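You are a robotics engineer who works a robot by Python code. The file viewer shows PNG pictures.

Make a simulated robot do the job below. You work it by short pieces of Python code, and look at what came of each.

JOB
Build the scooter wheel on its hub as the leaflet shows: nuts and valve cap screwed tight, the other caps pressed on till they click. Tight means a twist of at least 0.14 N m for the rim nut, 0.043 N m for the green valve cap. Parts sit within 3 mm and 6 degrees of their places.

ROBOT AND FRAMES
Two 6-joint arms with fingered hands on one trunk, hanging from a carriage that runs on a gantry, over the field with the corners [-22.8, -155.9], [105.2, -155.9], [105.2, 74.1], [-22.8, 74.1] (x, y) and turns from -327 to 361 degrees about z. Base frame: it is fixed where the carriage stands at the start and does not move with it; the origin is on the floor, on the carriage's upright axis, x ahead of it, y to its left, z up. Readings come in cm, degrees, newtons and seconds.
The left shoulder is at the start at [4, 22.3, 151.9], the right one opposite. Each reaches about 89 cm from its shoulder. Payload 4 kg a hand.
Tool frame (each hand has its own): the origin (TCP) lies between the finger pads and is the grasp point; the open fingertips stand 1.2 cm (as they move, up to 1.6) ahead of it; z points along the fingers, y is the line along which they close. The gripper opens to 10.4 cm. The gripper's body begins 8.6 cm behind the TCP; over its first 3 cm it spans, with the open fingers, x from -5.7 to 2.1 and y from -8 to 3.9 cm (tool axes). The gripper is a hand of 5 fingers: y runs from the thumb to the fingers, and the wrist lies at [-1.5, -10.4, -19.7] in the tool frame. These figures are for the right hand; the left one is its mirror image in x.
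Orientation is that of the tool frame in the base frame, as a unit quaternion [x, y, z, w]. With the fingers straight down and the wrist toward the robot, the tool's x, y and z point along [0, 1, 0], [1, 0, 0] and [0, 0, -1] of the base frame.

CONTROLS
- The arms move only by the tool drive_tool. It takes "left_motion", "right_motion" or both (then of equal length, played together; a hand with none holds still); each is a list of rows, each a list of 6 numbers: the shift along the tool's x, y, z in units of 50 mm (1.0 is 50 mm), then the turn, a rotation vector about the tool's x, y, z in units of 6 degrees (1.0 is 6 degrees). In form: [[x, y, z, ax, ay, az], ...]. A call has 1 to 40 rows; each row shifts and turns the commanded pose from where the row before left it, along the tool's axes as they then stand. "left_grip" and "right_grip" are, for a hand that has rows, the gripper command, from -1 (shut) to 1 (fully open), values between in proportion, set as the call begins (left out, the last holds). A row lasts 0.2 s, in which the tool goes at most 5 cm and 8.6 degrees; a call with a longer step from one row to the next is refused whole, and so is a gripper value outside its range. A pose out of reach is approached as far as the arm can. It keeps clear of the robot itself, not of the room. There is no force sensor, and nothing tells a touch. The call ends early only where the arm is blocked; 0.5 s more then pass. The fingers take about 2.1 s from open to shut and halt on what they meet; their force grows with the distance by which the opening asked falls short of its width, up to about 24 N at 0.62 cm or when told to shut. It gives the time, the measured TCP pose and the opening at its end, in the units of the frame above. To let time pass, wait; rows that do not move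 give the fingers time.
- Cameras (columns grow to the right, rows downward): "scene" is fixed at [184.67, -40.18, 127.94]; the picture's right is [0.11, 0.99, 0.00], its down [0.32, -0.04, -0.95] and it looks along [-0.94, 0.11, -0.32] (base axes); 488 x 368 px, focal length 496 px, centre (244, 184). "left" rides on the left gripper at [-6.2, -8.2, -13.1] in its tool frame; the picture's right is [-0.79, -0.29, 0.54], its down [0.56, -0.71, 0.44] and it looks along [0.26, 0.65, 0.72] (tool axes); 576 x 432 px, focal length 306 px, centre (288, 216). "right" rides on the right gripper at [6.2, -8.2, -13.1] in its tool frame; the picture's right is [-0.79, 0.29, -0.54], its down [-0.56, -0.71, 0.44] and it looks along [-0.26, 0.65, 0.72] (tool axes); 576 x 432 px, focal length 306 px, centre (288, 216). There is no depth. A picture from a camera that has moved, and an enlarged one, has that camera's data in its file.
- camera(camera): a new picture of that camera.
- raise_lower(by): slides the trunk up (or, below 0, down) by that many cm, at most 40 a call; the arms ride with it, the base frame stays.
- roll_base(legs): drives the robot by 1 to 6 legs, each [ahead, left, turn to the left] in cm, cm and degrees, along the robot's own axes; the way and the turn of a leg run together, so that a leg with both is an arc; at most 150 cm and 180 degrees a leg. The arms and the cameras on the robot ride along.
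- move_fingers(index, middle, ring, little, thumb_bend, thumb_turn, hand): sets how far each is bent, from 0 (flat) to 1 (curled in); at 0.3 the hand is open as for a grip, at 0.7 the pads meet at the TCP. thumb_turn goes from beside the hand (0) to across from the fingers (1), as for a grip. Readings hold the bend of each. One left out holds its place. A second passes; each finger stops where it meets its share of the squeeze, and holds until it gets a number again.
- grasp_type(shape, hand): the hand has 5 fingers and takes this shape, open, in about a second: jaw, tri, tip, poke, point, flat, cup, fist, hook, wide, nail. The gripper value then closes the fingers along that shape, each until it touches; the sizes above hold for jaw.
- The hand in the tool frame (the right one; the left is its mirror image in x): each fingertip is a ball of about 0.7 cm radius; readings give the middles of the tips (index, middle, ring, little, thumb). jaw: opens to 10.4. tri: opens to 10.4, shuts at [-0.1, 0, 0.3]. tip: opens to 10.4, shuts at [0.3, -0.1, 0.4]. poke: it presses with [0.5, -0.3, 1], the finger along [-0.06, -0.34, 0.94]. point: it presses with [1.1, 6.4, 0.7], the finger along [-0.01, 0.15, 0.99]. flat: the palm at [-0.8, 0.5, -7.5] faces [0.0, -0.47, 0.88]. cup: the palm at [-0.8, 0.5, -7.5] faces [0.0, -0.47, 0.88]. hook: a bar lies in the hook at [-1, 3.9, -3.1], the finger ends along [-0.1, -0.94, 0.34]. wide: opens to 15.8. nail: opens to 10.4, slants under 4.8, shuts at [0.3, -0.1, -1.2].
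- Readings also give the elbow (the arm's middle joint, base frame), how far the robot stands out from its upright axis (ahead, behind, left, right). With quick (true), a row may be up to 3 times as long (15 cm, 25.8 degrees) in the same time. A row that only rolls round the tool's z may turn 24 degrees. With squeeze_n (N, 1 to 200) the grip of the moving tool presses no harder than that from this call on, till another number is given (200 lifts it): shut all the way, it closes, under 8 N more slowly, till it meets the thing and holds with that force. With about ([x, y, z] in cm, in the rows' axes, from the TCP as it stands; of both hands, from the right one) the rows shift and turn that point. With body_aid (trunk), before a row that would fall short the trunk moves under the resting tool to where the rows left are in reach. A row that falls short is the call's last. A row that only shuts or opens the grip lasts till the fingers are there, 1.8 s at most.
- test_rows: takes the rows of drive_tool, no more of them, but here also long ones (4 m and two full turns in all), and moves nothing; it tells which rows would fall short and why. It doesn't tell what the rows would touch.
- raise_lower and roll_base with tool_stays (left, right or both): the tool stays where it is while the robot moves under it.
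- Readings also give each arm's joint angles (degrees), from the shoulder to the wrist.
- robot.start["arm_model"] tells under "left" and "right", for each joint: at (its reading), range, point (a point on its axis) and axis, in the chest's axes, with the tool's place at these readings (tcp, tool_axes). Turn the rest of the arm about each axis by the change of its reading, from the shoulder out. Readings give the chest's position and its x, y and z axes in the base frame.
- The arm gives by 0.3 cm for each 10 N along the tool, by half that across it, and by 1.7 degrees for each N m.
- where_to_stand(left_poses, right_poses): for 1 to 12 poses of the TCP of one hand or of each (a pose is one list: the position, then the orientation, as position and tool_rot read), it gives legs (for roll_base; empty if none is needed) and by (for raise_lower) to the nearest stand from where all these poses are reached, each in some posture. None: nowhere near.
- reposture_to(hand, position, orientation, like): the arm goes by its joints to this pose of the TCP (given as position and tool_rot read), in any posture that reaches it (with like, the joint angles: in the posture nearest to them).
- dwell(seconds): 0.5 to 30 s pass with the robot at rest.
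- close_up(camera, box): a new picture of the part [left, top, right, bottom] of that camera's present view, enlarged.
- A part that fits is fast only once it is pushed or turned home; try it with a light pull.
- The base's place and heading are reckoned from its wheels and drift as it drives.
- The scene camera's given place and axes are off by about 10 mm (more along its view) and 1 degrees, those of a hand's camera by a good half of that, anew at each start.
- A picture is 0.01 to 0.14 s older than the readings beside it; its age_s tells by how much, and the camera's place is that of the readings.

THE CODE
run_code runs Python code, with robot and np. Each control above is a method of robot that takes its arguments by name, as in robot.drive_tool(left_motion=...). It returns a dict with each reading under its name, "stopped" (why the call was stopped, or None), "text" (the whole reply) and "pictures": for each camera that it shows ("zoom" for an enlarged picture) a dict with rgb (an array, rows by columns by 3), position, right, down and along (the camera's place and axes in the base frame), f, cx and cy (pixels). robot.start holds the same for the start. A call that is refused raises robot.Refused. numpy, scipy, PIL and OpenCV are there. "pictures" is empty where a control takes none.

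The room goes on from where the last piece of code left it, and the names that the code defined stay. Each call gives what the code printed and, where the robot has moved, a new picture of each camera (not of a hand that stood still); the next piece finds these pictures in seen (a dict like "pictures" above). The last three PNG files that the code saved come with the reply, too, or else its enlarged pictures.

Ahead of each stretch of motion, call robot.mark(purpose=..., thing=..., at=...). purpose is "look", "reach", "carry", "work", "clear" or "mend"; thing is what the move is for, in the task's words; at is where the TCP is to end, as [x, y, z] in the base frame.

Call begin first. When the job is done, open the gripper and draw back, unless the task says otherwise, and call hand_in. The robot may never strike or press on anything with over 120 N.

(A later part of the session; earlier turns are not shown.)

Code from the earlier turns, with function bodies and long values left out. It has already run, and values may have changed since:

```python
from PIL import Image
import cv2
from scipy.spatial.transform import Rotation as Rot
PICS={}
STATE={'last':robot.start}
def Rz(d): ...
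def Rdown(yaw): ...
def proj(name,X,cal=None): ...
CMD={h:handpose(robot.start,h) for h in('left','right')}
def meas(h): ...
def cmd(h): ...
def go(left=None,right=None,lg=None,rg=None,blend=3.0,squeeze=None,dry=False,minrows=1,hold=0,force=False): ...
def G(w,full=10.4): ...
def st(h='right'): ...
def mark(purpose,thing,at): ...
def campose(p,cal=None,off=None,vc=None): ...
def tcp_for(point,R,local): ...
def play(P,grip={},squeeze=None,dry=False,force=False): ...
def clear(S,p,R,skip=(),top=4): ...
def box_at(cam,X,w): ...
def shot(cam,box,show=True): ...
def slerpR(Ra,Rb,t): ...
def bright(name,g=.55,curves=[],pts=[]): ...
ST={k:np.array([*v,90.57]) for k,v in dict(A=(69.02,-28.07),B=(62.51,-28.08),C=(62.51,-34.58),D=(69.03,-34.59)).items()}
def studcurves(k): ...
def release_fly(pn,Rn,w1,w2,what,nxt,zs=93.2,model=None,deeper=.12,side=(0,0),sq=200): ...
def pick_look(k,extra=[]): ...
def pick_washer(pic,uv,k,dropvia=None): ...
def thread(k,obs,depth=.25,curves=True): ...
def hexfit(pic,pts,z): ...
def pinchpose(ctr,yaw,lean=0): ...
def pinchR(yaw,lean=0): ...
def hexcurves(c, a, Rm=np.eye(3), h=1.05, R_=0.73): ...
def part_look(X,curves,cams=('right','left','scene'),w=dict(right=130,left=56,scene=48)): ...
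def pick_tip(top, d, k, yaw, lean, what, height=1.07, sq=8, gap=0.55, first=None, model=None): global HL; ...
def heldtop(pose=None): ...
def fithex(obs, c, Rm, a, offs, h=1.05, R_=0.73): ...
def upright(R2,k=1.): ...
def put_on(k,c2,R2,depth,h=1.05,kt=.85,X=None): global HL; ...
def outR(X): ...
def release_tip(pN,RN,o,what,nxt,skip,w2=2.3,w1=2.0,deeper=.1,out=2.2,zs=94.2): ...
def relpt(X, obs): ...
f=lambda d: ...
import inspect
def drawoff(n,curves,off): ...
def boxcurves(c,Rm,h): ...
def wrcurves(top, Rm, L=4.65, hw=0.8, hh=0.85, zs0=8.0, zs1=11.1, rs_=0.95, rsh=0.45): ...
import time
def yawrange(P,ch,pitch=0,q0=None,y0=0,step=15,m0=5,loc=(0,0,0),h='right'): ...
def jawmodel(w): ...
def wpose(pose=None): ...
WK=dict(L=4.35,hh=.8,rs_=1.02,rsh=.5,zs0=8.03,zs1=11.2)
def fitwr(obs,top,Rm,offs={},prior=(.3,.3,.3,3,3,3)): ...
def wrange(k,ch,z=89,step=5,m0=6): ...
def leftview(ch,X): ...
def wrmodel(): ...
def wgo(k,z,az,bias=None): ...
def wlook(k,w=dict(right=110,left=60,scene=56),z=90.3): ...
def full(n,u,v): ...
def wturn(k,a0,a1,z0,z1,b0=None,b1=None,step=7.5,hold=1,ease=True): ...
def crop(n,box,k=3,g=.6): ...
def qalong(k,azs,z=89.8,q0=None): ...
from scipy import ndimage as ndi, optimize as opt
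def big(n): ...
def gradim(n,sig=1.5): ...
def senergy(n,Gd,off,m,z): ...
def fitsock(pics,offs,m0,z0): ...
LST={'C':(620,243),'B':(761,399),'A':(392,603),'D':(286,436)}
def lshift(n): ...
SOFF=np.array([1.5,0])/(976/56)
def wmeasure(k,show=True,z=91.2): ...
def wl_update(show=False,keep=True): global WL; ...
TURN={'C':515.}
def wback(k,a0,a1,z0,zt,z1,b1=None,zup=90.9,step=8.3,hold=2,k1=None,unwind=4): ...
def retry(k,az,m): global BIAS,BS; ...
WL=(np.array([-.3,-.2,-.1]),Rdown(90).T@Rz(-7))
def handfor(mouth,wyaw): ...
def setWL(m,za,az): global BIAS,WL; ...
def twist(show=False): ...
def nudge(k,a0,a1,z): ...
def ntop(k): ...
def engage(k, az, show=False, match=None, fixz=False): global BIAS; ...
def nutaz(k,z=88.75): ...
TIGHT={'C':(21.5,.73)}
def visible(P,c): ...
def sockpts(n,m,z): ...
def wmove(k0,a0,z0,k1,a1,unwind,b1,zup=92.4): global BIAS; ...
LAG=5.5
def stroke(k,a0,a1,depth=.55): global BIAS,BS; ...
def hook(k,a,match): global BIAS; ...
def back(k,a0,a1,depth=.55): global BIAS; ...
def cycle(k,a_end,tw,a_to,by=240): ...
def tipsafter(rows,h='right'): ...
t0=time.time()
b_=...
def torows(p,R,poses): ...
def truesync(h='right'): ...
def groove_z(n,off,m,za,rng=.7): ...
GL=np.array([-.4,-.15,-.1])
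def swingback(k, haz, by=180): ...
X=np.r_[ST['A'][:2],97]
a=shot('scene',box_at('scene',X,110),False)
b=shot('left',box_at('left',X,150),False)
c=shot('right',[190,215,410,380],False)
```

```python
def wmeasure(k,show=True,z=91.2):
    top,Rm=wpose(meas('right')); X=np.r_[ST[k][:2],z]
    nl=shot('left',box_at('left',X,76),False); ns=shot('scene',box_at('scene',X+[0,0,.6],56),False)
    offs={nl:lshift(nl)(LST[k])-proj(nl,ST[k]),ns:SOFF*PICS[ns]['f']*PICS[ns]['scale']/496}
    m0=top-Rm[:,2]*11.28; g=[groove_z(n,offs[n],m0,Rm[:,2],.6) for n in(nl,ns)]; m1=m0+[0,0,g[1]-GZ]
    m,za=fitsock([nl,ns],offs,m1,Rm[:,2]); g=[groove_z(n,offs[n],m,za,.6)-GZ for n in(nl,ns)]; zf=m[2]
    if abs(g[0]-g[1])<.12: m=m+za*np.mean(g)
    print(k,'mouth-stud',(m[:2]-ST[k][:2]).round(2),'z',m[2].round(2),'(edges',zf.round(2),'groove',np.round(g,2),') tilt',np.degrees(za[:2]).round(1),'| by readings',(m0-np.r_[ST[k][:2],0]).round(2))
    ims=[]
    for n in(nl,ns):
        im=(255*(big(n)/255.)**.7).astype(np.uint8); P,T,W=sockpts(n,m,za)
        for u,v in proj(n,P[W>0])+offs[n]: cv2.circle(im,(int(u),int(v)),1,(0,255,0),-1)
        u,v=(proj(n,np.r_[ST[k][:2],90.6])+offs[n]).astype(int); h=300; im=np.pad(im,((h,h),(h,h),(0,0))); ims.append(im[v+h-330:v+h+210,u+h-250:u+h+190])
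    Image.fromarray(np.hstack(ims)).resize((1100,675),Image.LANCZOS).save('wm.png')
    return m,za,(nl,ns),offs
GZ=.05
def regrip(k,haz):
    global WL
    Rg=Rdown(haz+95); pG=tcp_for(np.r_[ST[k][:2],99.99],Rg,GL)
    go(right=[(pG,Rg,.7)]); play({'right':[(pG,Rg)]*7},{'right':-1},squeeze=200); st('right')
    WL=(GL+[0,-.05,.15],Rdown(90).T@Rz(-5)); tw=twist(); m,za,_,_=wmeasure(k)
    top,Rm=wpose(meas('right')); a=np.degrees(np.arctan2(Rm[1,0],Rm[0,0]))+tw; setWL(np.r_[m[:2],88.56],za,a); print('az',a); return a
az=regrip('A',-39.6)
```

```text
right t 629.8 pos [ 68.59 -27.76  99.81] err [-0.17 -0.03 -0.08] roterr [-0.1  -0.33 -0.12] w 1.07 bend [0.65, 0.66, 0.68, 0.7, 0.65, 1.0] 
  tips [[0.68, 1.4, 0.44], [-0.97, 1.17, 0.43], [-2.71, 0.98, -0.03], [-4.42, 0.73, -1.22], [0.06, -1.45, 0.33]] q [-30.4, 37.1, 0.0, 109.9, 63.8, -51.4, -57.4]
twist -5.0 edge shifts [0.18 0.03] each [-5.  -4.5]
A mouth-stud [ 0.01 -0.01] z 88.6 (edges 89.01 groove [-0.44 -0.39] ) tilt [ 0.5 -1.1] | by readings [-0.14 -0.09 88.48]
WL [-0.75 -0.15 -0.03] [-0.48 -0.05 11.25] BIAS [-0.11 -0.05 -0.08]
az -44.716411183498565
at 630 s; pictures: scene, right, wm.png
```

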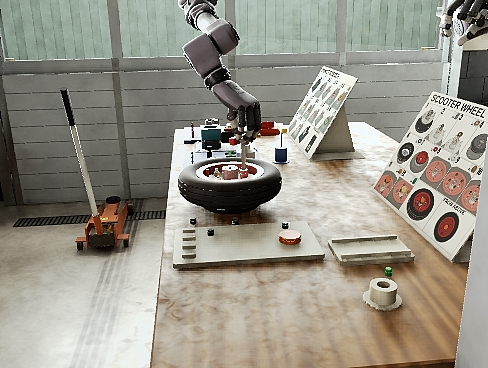

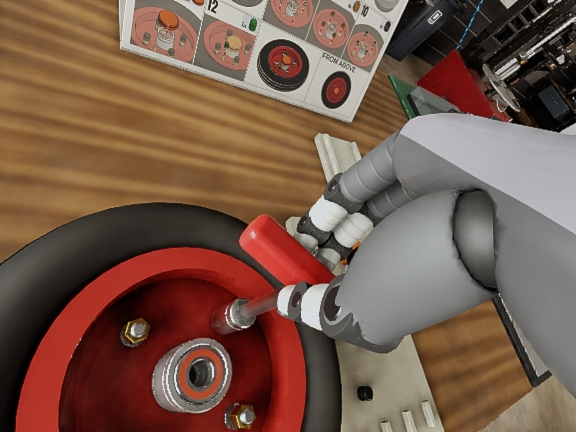

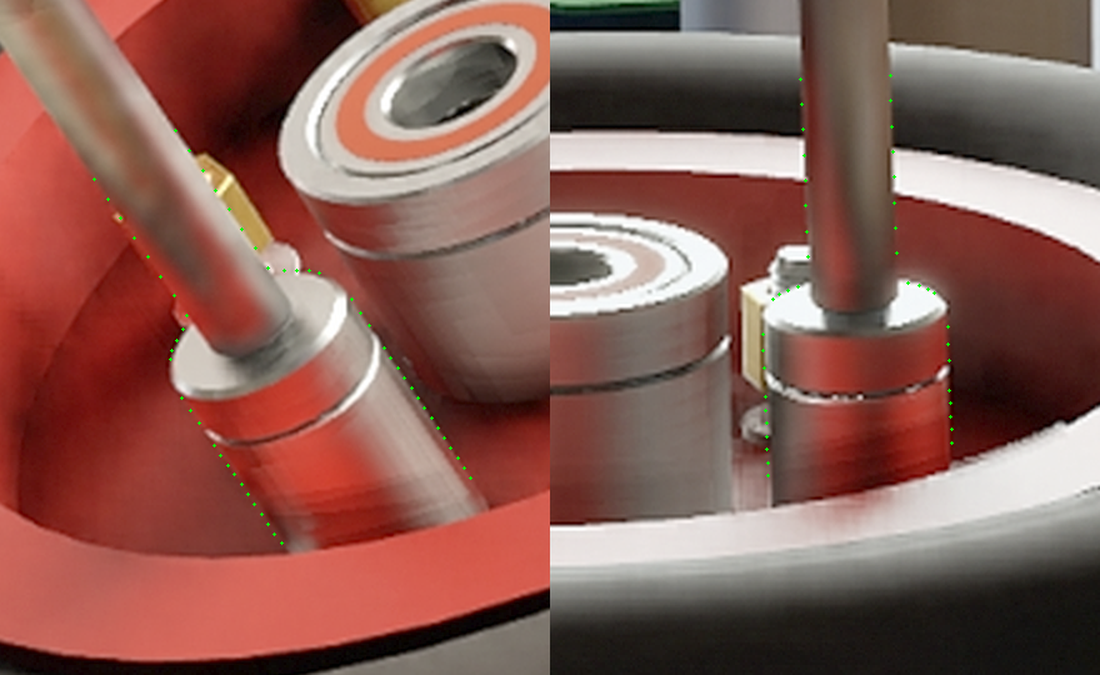

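```python
TURN['A']+=5+LAG; BIAS=np.array([-.06,-.03,-.03]); BE=np.zeros(3)
mark('work','nut',wgo('A',89,-140)[0])
tw=stroke('A',az,-222,depth=.7)
match=-222+tw+4.5+240; back('A',-222,match-tw,.7); az=hook('A',match-tw,match); print(TURN,az)
```

```text
stroke A 1363.3835888165013 lag [0.07 0.05 0.15] err [-0.02  0.01 -0.03] tips y [1.44, 1.17, 0.98, 0.73, -1.45] twist 1.5 edge shifts [ 0.03 -0.06] each [2.  1.5]
right t 642.8 pos [ 68.36 -28.3  101.36] err [0.   0.02 0.02] roterr [ 0.13 -0.1   0.11] w 1.1 bend [0.66, 0.67, 0.69, 0.7, 0.65, 1.0] 
  tips [[0.67, 1.35, 0.33], [-0.97, 1.07, 0.31], [-2.71, 0.98, -0.03], [-4.42, 0.73, -1.22], [-0.01, -1.43, 0.36]] q [-10.3, 29.7, 0.0, 100.6, 62.9, -103.7, -113.6]
A mouth-stud [-0.18  0.15] z 90.12 (edges 90.02 groove [0.08 0.12] ) tilt [ 0.2 -1.8] | by readings [ 0.08  0.07 90.12]
twist 2.0 edge shifts [-0.1  -0.22] each [2. 2.]
A mouth-stud [-0.07 -0.11] z 89.69 (edges 89.61 groove [0.07 0.1 ] ) tilt [ 0.6 -1.8] | by readings [ 0.19 -0.18 89.55]
BIAS [-0.24  0.12  0.02] az 22.0
again
A mouth-stud [0.   0.12] z 89.99 (edges 89.91 groove [0.07 0.09] ) tilt [ 0.3 -2.1] | by readings [ 0.04 -0.08 90.03]
A mouth-stud [0.04 0.01] z 89.33 (edges 89.34 groove [-0.02  0.  ] ) tilt [ 0.4 -2.3] | by readings [ 0.19 -0.15 89.33]
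BIAS [-0.31  0.13  0.02] az 22.0
{'C': 1472.0, 'A': np.float64(1363.3835888165013), 'B': 0.0, 'D': 0.0} 22.0
at 646 s; pictures: scene, right, wm.png
```

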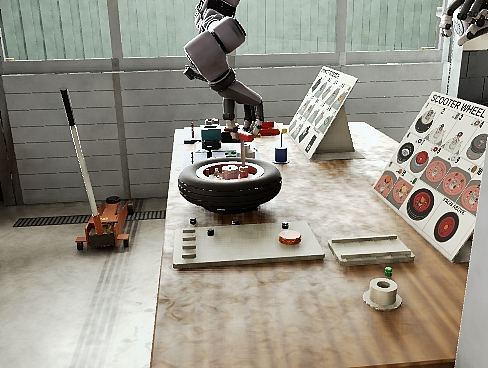

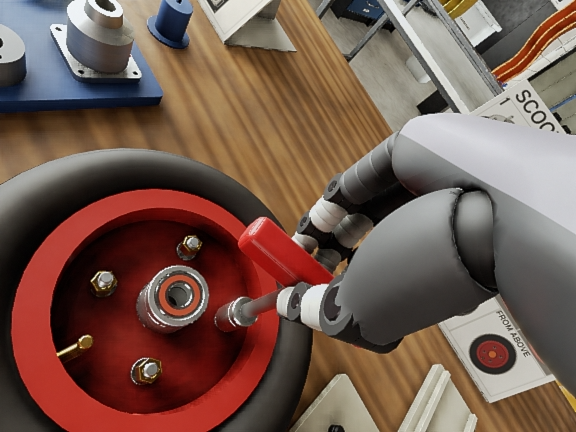

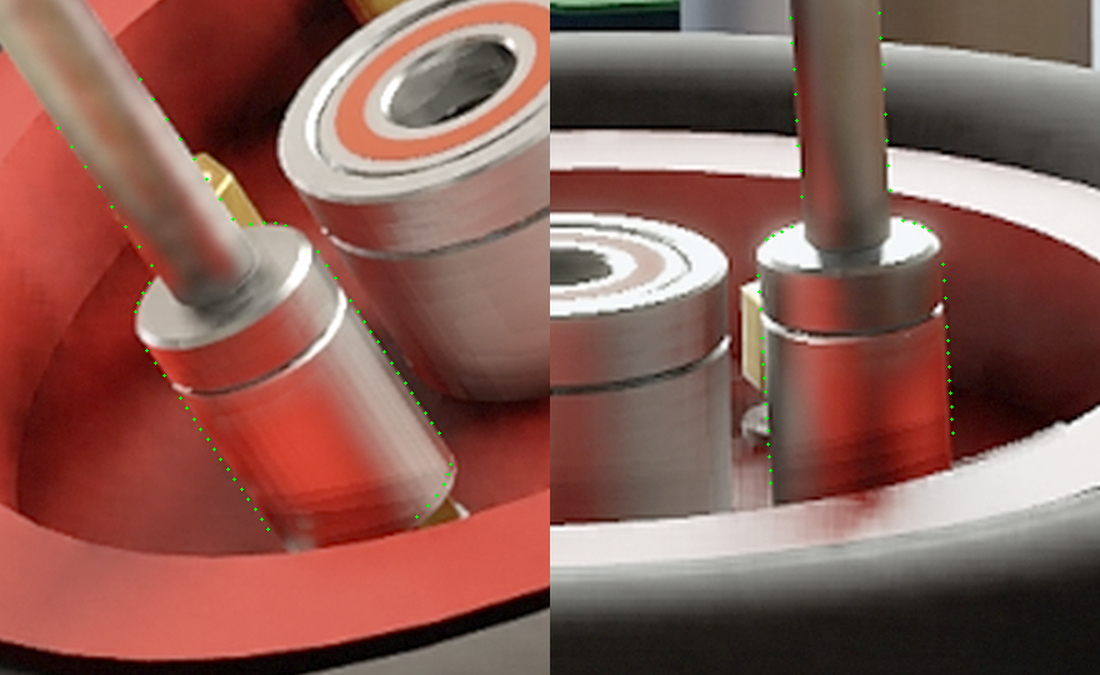

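```python
GZ=.13
def finish(k,az,left):
    # left: degrees to the seat
    global BIAS
    m,za,_,_=wmeasure(k); az=az+twist(); setWL(m,za,az); BIAS[:2]*=.6
    z=88.95; play({'right':[wgo(k,89.15,az),wgo(k,z,az)]})
    a1=az-left-30; b1=np.r_[BIAS[:2]*.5,BIAS[2]]; wturn(k,az,a1,z,z,BIAS,b1,step=8,hold=0); BIAS=b1; az=a1; tw=twist(); n=0
    while tw<16.5 and az>-222 and n<8:
        d=float(np.clip((17.5-tw)*2.2,7,20)); tw=nudge(k,az,az-d,z); az-=d; n+=1
    p,R_=meas('right'); q,S_=cmd('right'); TIGHT[k]=(tw,np.degrees(Rot.from_matrix(R_@S_.T).as_rotvec())[2].round(2)); print(TIGHT); return az,tw
a0=az; az,tw=finish('A',az,72); TURN['A']+=a0-az-tw-4.5; print(TURN)
n=shot('right',[190,205,380,350])
```

```text
A mouth-stud [0.04 0.01] z 89.25 (edges 89.34 groove [-0.1  -0.08] ) tilt [ 0.4 -2.3] | by readings [ 0.19 -0.15 89.33]
twist 2.0 edge shifts [-0.18 -0.25] each [2.  1.5]
WL [-0.53 -0.34  0.06] [-0.43  0.17 11.33] BIAS [-0.12 -0.02  0.03]
right t 650.2 pos [ 69.06 -27.44 100.41] err [-0.12  0.02  0.16] roterr [ 0.26 -0.22  0.17] w 1.04 bend [0.67, 0.68, 0.68, 0.69, 0.65, 1.0] 
  tips [[0.76, 1.2, 0.33], [-0.97, 1.07, 0.31], [-2.74, 1.04, 0.03], [-4.44, 0.78, -1.27], [-0.08, -1.49, 0.35]] q [-35.2, 25.1, 0.0, 114.6, 28.2, -43.4, -13.3]
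twist 4.5 edge shifts [0.15 0.  ] each [5. 4.]
az -98.0 lag [0.03 0.18 0.3 ] err [ 0.05 -0.06  0.01] tips y [1.03, 1.07, 1.04, 0.78, -1.61] twist 6.5 edge shifts [ 0.12 -0.04] each [6.5 6.5]
az -118.0 lag [-0.29 -0.14  0.76] err [-0.01 -0.08  0.05] tips y [1.02, 1.07, 1.29, 1.0, -1.66] twist 11.0 edge shifts [ 0.06 -0.1 ] each [11.5 11. ]
az -132.3 lag [-0.3  -0.1   0.73] err [-0.04  0.01  0.08] tips y [0.96, 1.07, 1.27, 1.16, -1.66] twist 14.0 edge shifts [-0.01 -0.15] each [15.5 14. ]
az -140.0 lag [-0.25  0.1   0.74] err [-0.24  0.06  0.11] tips y [0.85, 1.07, 1.38, 1.32, -1.65] twist 16.5 edge shifts [ 0.15 -0.01] each [16.  16.5]
{'C': (21.5, 0.73), 'A': (np.float64(16.5), np.float64(0.74))}
{'C': 1472.0, 'A': np.float64(1504.3835888165013), 'B': 0.0, 'D': 0.0}
at 655 s; pictures: scene, right, wm.png, Rx395.png
```

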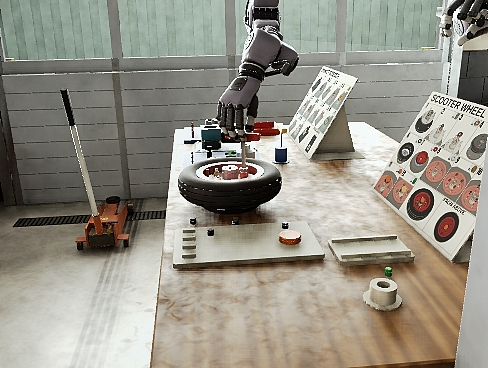

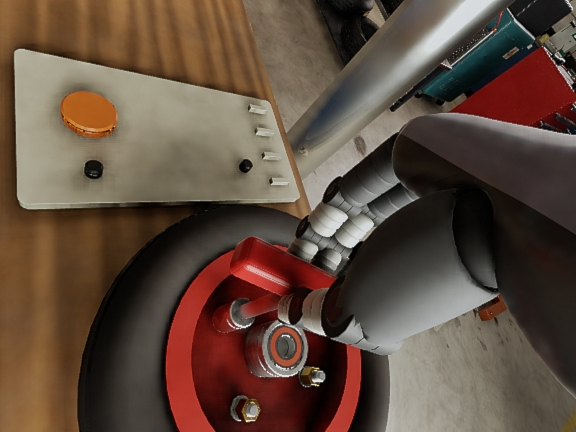

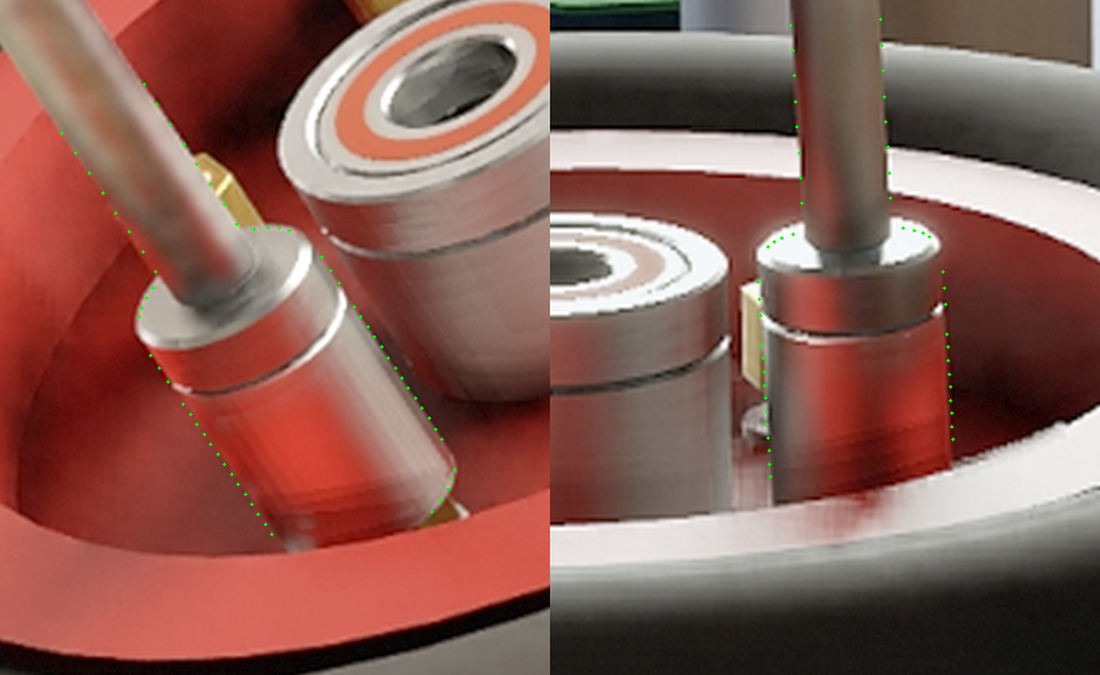

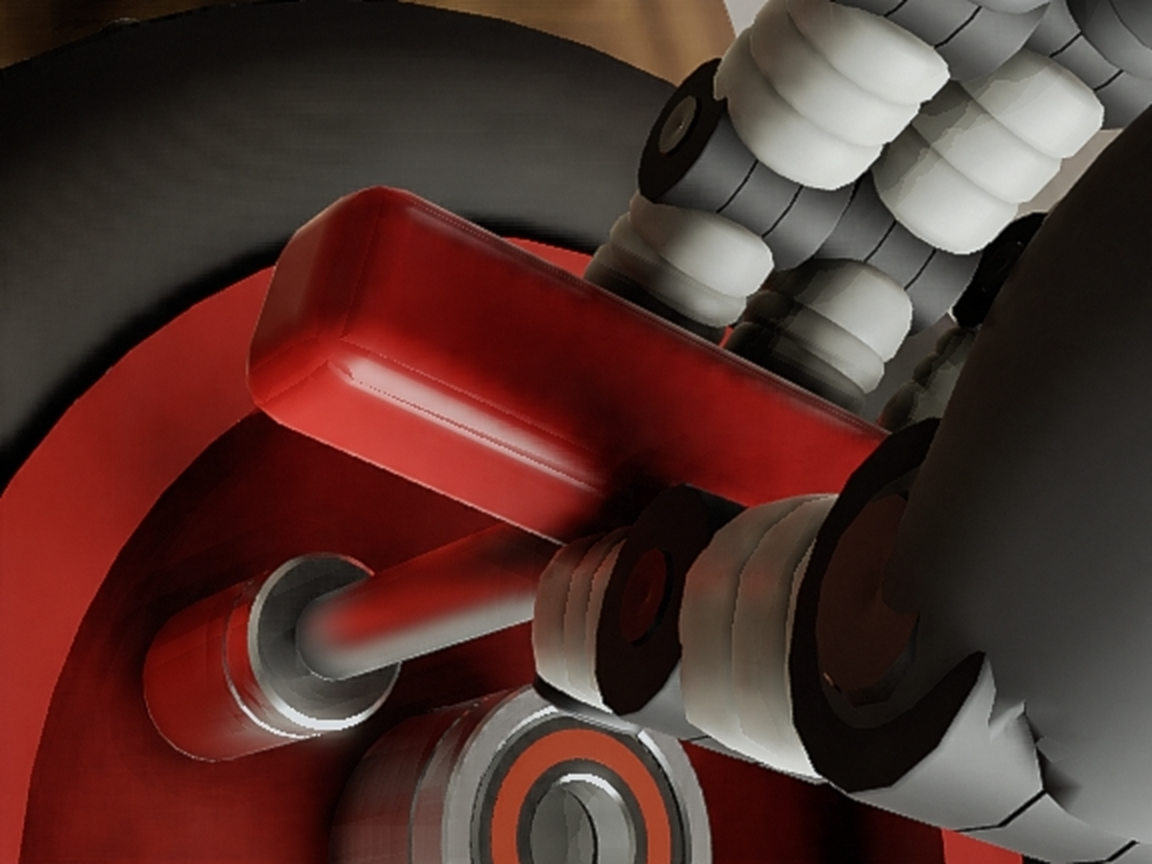

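```python
GZ=.07
src=inspect.getsource(wmove).replace('z1=ntop(k1)+.35','z1=91.0'); exec(src)
def arrive(k,az,match):
    global BIAS
    m,za,_,_=wmeasure(k); tw=twist(); setWL(m,za,az+tw); BIAS=np.r_[BIAS[:2]*.7,0.]
    pc,Rc=cmd('right'); pT,RT=wgo(k,90.85,match)
    play({'right':[(pc+(pT-pc)*t,slerpR(Rc,RT,t)) for t in(.35,.8,1)]+[wgo(k,z,match) for z in(90.7,90.55,90.55)]})
    return hook(k,match,None)
mark('work','nut',wgo('B',89.6,-19)[0])
wmove('A',az,88.95,'B',-24,15,np.zeros(3))
az=arrive('B',-24,-19.1)
```

```text
[(0.6, 's', 'red'), (0.6, 's', 'red')]
right t 659.5 pos [ 62.05 -27.65 102.31] err [-0.03 -0.03 -0.01] roterr [ 0.09 -0.1   0.06] w 0.03 bend [0.7, 0.71, 0.71, 0.71, 0.7, 1.0] 
  tips [[0.59, 0.64, 0.29], [-1.0, 0.31, 0.38], [-2.63, 0.31, 0.01], [-4.37, 0.53, -1.2], [-0.04, 0.08, 0.09]] q [-40.9, 47.1, 0.0, 118.8, 69.5, -52.9, -68.4]
B mouth-stud [ 0.36 -0.34] z 89.93 (edges 90.6 groove [-0.67 -0.67] ) tilt [ 0.1 -1.5] | by readings [-0.01 -0.02 90.99]
twist 27.5 edge shifts [-0.57  0.18] each [29.  20.5]
WL [-1.08 -0.76  1.15] [-0.87  0.01 12.4 ] BIAS [-0.01 -0.01 -0.01]
Traceback (most recent call last):
  File "code322", line 11, in <module>
    az=arrive('B',-24,-19.1)
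  File "code322", line 7, in arrive
    play({'right':[(pc+(pT-pc)*t,slerpR(Rc,RT,t)) for t in(.35,.8,1)]+[wgo(k,z,match) for z in(90.7,90.55,90.55)]})
    ~~~~^^^^^^^^^^^^^^^^^^^^^^^^^^^^^^^^^^^^^^^^^^^^^^^^^^^^^^^^^^^^^^^^^^^^^^^^^^^^^^^^^^^^^^^^^^^^^^^^^^^^^^^^^^^
  File "code27", line 19, in play
    r=upd(robot.drive_tool(**kw))
          ~~~~~~~~~~~~~~~~^^^^^^
Refused: row 2 steps farther than a row can; nothing moved
at 660 s; pictures: scene, right, wm.png
```

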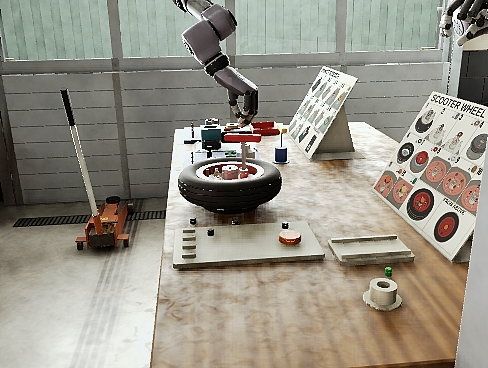

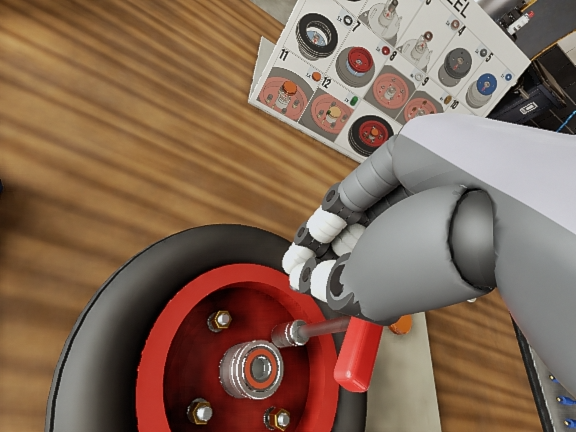

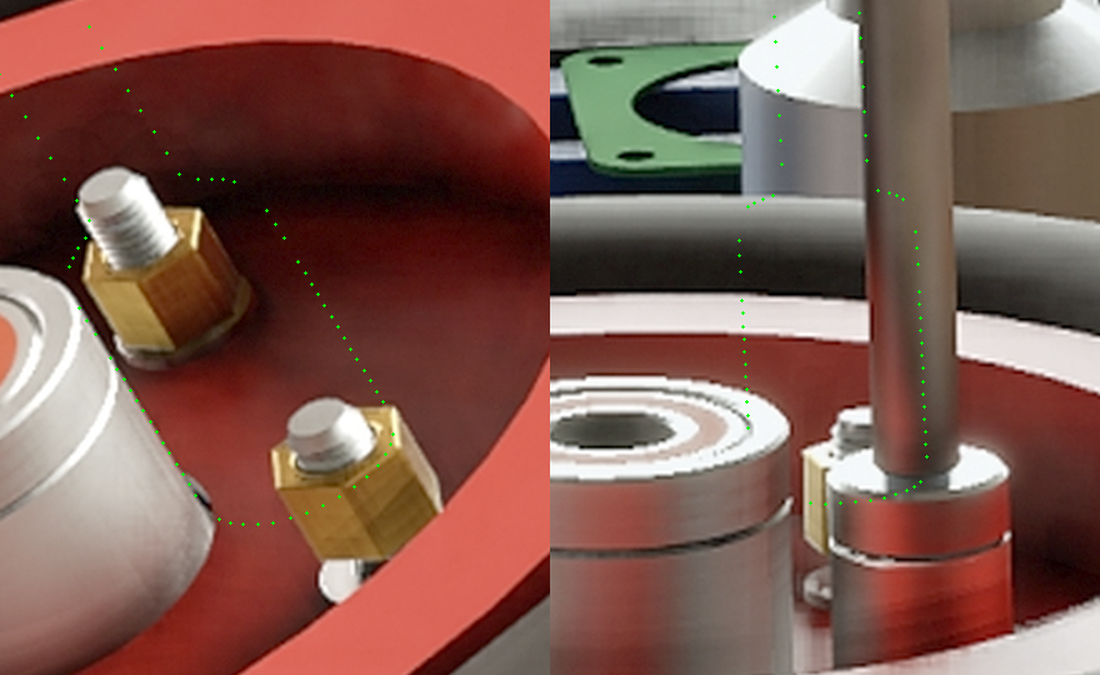

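```python
X=np.r_[ST['A'][:2],97]
a=shot('scene',box_at('scene',X,110),False); b=shot('left',box_at('left',X,150),False); c=shot('right',[240,270,440,420],False)
for n in(a,b,c): bright(n,.7,wrcurves(np.r_[ST['A'][:2],99.99],Rz(-122),**{**WK,'zs0':8.15,'zs1':11.43}))
print(a,b,c)
```

```text
Sx399 Lx400 Rx401
at 660 s; pictures: Sx399.png, Lx400.png, Rx401.png
```

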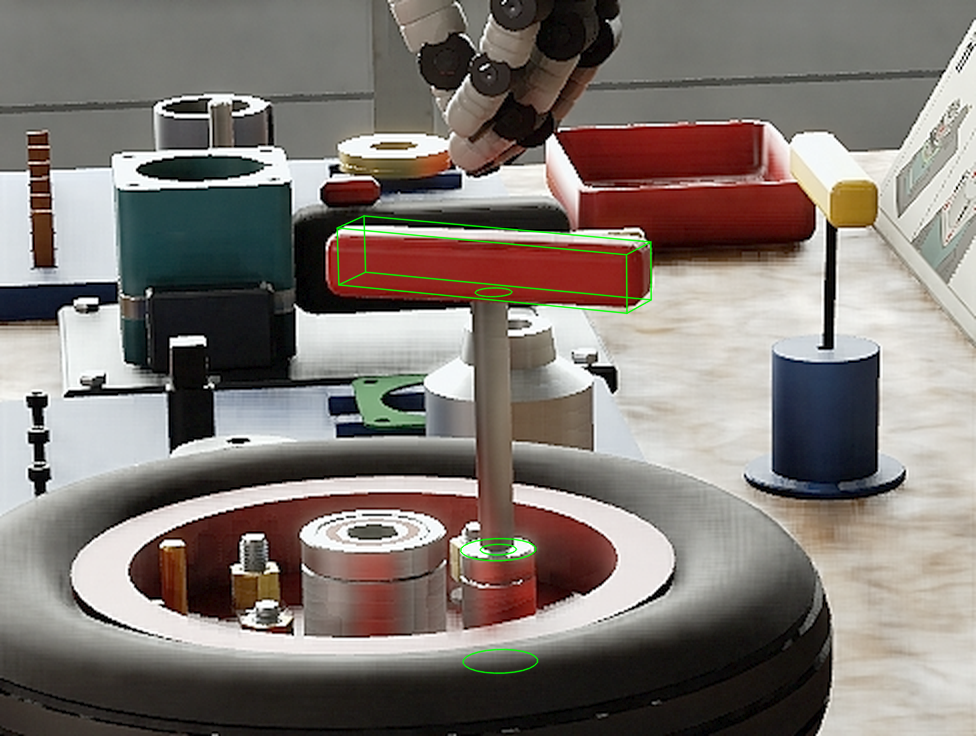

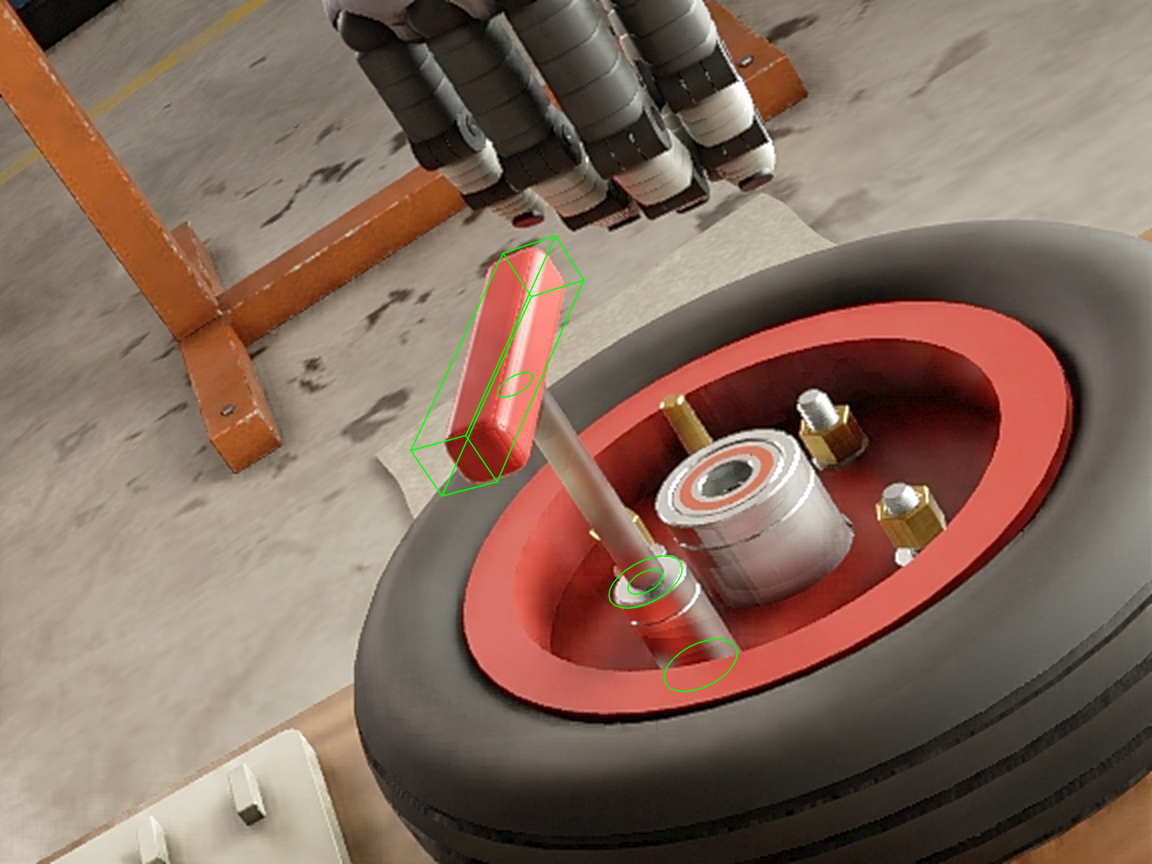

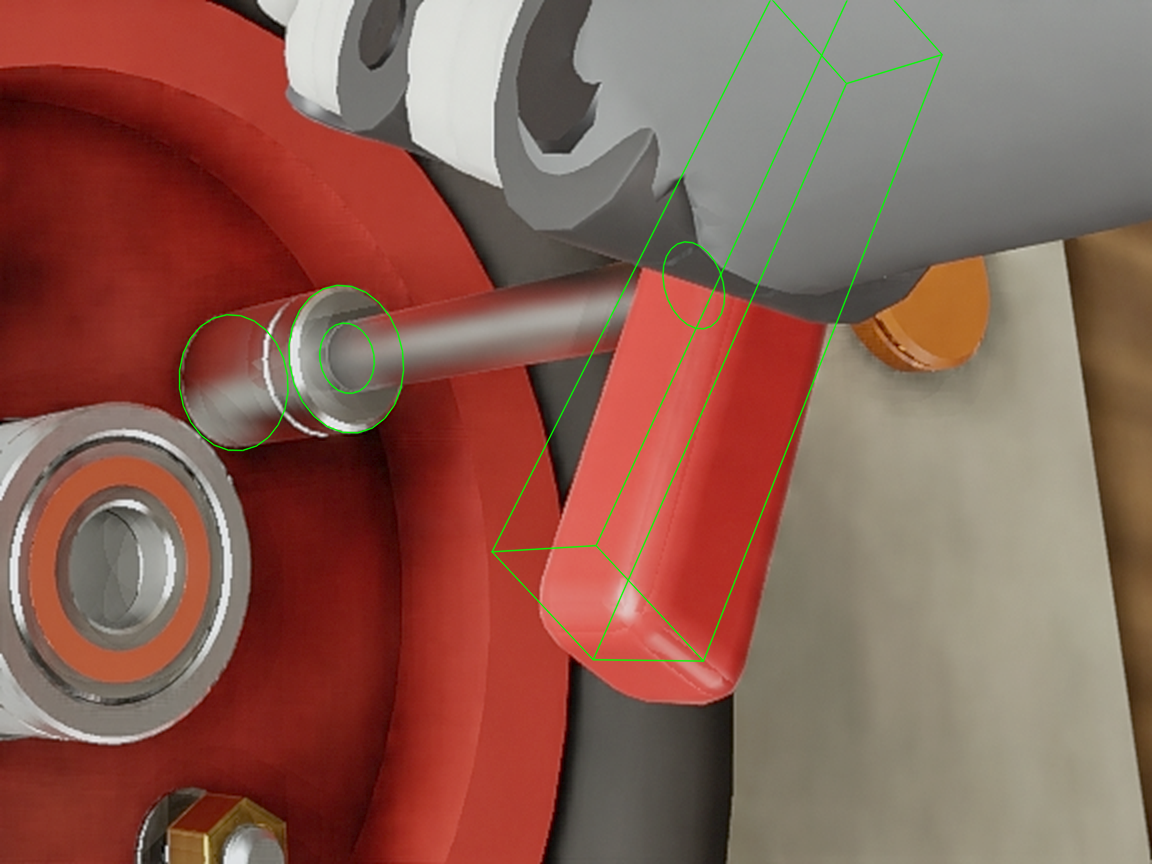

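```python
top=np.r_[ST['A'][:2],99.99]
t2,R2=fitwr([('Lx400','e+',535,268),('Lx400','e-',487,450),('Rx401','e+',632,642),('Rx401','s0',348,358),('Lx400','s0',648,581),('Sx399','s0',498,549)],top,Rz(-114),prior=(.3,.3,.1,2,2,10))
haz=np.degrees(np.arctan2(R2[1,0],R2[0,0]))
Rg=Rdown(haz+95); pG=tcp_for(top,Rg,GL); pc,Rc=cmd('right'); mark('mend','wrench',pG)
go(right=[(pc+[1.5,0,.6],slerpR(Rc,Rg,.2),3),(pG+[0,0,2.7],Rg,3)],blend=1.5,rg=G(4.6)); st('right')
az=regrip('A',haz)
```

```text
handle [ 68.69 -28.09  99.96] mouth [ 69.04 -28.08  88.77] tilt [-1.8  -0.04] yaw -113.6 res [-0.6  1.3  0.1  0.7 -5.6  0.1 -0.3 -0.4 -1.2 -1.8 -0.1 -1.9 -1.1 -0.  -0.3  0.  -0.9  0. ]
right t 663.7 pos [ 69.39 -27.73 102.71] err [0.11 0.02 0.12] roterr [ 0.07 -0.09  0.01] w 4.47 bend [0.52, 0.53, 0.53, 0.52, 0.51, 1.0] 
  tips [[0.79, 3.04, 0.44], [-0.99, 3.05, 0.39], [-2.85, 3.07, -0.01], [-4.97, 3.14, -1.14], [0.01, -3.16, 0.29]] q [-36.1, 10.9, 0.0, 116.2, -10.3, -46.7, 33.0]
right t 667.5 pos [ 69.31 -27.77  99.91] err [ 0.03 -0.02  0.02] roterr [ 0.07 -0.09  0.17] w 0.59 bend [0.66, 0.68, 0.69, 0.71, 0.64, 1.0] 
  tips [[0.62, 1.06, 0.54], [-1.04, 1.03, 0.4], [-2.62, 0.8, 0.08], [-4.37, 0.57, -1.21], [0.0, -1.64, 0.29]] q [-34.7, 9.7, 0.0, 110.5, -11.4, -42.3, 33.0]
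twist -2.0 edge shifts [-0.1  -0.22] each [-2. -2.]
A mouth-stud [ 0.01 -0.01] z 88.54 (edges 89.0 groove [-0.47 -0.45] ) tilt [-0.8 -0.6] | by readings [ 0.01  0.   88.58]
WL [-0.56 -0.28  0.07] [-0.41 -0.19 11.35] BIAS [ 0.05 -0.01  0.02]
az -115.39693211586872
at 668 s; pictures: scene, right, wm.png
```

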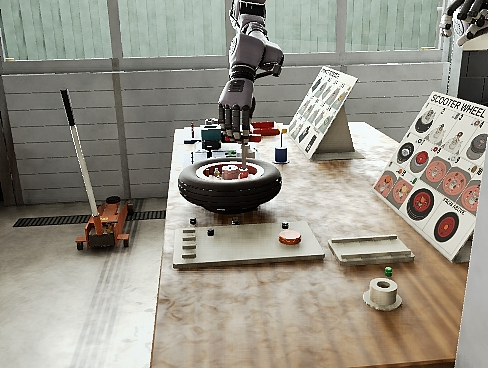

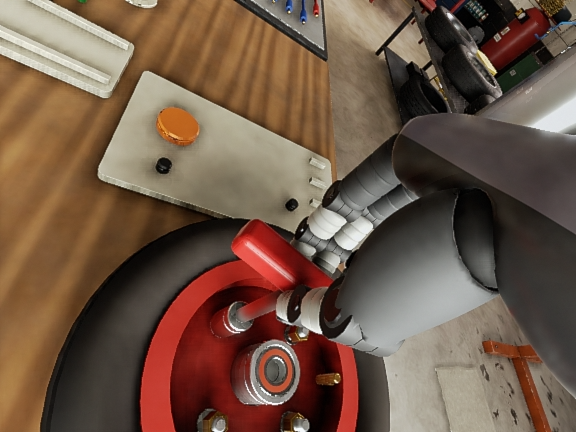

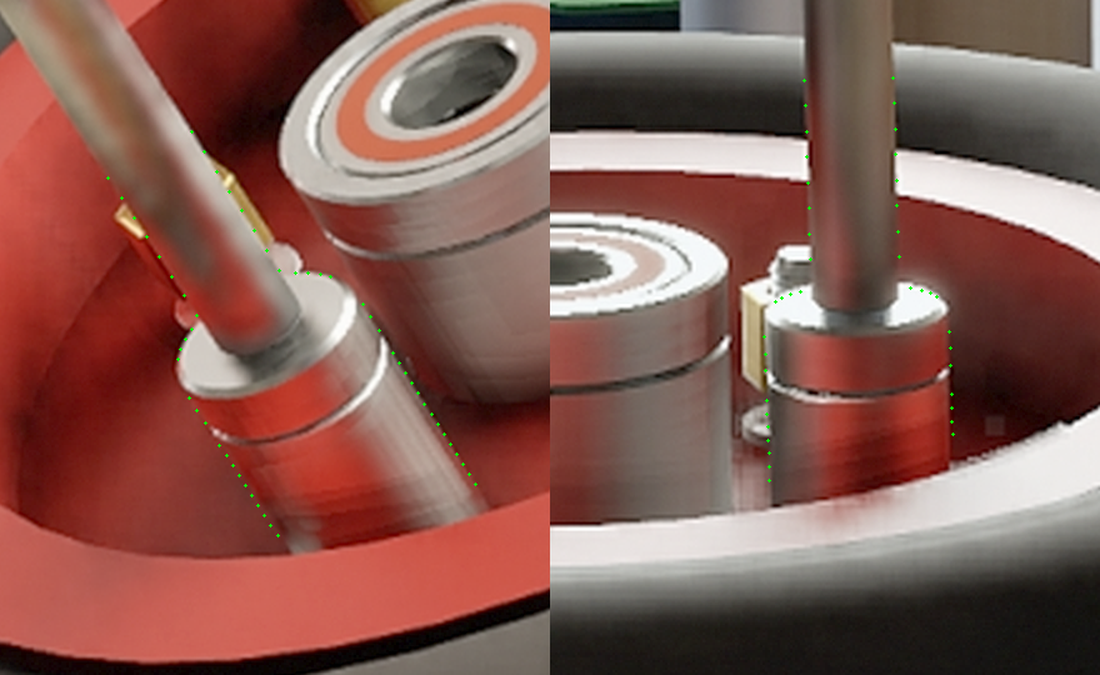

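```python
BIAS=np.zeros(3); mark('carry','wrench',wgo('B',91,-19.1)[0])
def liftoff(k,a0,a1,z0=88.56):
    Z=[z0+.1,z0+.4,z0+.8,z0+1.3,90.4,90.8]; play({'right':[wgo(k,z,a1 if i else (a0+a1)/2) for i,z in enumerate(Z)]})
    m,za,_,_=wmeasure(k); print('width',STATE['last']['right_grip_width'])
    if m[2]<90.5 or STATE['last']['right_grip_width']<.35: raise RuntimeError('wrench did not follow')
    return m,za
def wcarry(k0,a0,k1,a1,zup=92.4):
    n=max(12,int(np.ceil(abs(a1-a0)/8.2))); w=np.ones(n+2); w[0]=w[-1]=.35; w[1]=w[-2]=.75; T=np.cumsum(w)/w.sum(); N_=len(T); z1=91.0; P=[]
    for i,t in enumerate(T):
        u=np.clip((i-1)/(N_-5),0,1); u=u*u*(3-2*u); X=ST[k0][:2]+(ST[k1][:2]-ST[k0][:2])*u
        P.append(handfor(np.r_[X,min(zup,90.8+(i+1)*.6,z1+.55+(N_-1-i)*.35)]-BIAS,a0+(a1-a0)*t))
    P+=[wgo(k1,z1+.25,a1),wgo(k1,z1,a1),wgo(k1,z1,a1)]
    S_=wrmodel(); print(sorted(sum([clear({'s':S_['socket']},p,R_,skip=('studs','nA','nB','nC','nD'),top=1) for p,R_ in P],[]))[:1])
    play({'right':P}); st('right')
def arrive(k,az,match):
    global BIAS
    if STATE['last']['right_grip_width']<.35: raise RuntimeError('empty')
    m,za,_,_=wmeasure(k); tw=twist(); d=m[:2]-ST[k][:2]
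    if np.linalg.norm(d)>1.2 or abs(tw)>10: raise RuntimeError('look')
    if np.linalg.norm(d)>.25: setWL(m,za,az+tw); BIAS=np.r_[BIAS[:2]*.7,0.]; a=match
    else: BIAS=BIAS+np.r_[d,0]; a=match-tw
    pc,Rc=cmd('right'); pT,RT=wgo(k,90.85,a)
    play({'right':[(pc+(pT-pc)*t,slerpR(Rc,RT,t)) for t in(.5,1)]+[wgo(k,z,a) for z in(90.7,90.55,90.55)]})
    return hook(k,a,None)
m,za=liftoff('A',az,-118); wcarry('A',-118,'B',-19.1)
mark('work','nut',wgo('B',89.6,-19)[0])
az=arrive('B',-19.1,-19.1)
a=shot('right',box_at('right',np.r_[ST['A'][:2],89.6],70))
```

```text
A mouth-stud [-0.05 -0.11] z 90.79 (edges 90.72 groove [0.04 0.11] ) tilt [0.4 1. ] | by readings [-0.03  0.06 90.8 ]
width 0.58
[(1.11, 's', 'post')]
right t 672.8 pos [ 61.94 -27.8  102.44] err [-0.07 -0.11  0.1 ] roterr [ 0.25  0.23 -0.13] w 0.59 bend [0.66, 0.68, 0.7, 0.71, 0.64, 1.0] 
  tips [[0.62, 1.06, 0.54], [-1.04, 1.03, 0.4], [-2.67, 0.77, 0.0], [-4.37, 0.57, -1.21], [0.0, -1.64, 0.29]] q [-40.1, 48.9, 0.0, 117.0, 75.5, -53.6, -74.8]
B mouth-stud [ 0.01 -0.2 ] z 90.94 (edges 90.86 groove [0.06 0.11] ) tilt [-1.5  0. ] | by readings [-0.11 -0.06 91.1 ]
twist 1.0 edge shifts [-0.27 -0.33] each [2. 1.]
B mouth-stud [0.18 0.08] z 90.51 (edges 90.44 groove [0.06 0.09] ) tilt [-1.7 -0. ] | by readings [-0.    0.26 90.57]
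B mouth-stud [0.03 0.01] z 89.86 (edges 89.8 groove [0.04 0.07] ) tilt [-1.8  0.1] | by readings [-0.23  0.18 89.92]
BIAS [ 0.2  -0.13 -0.04] az -20.1
at 675 s; pictures: scene, right, wm.png, Rx414.png
```

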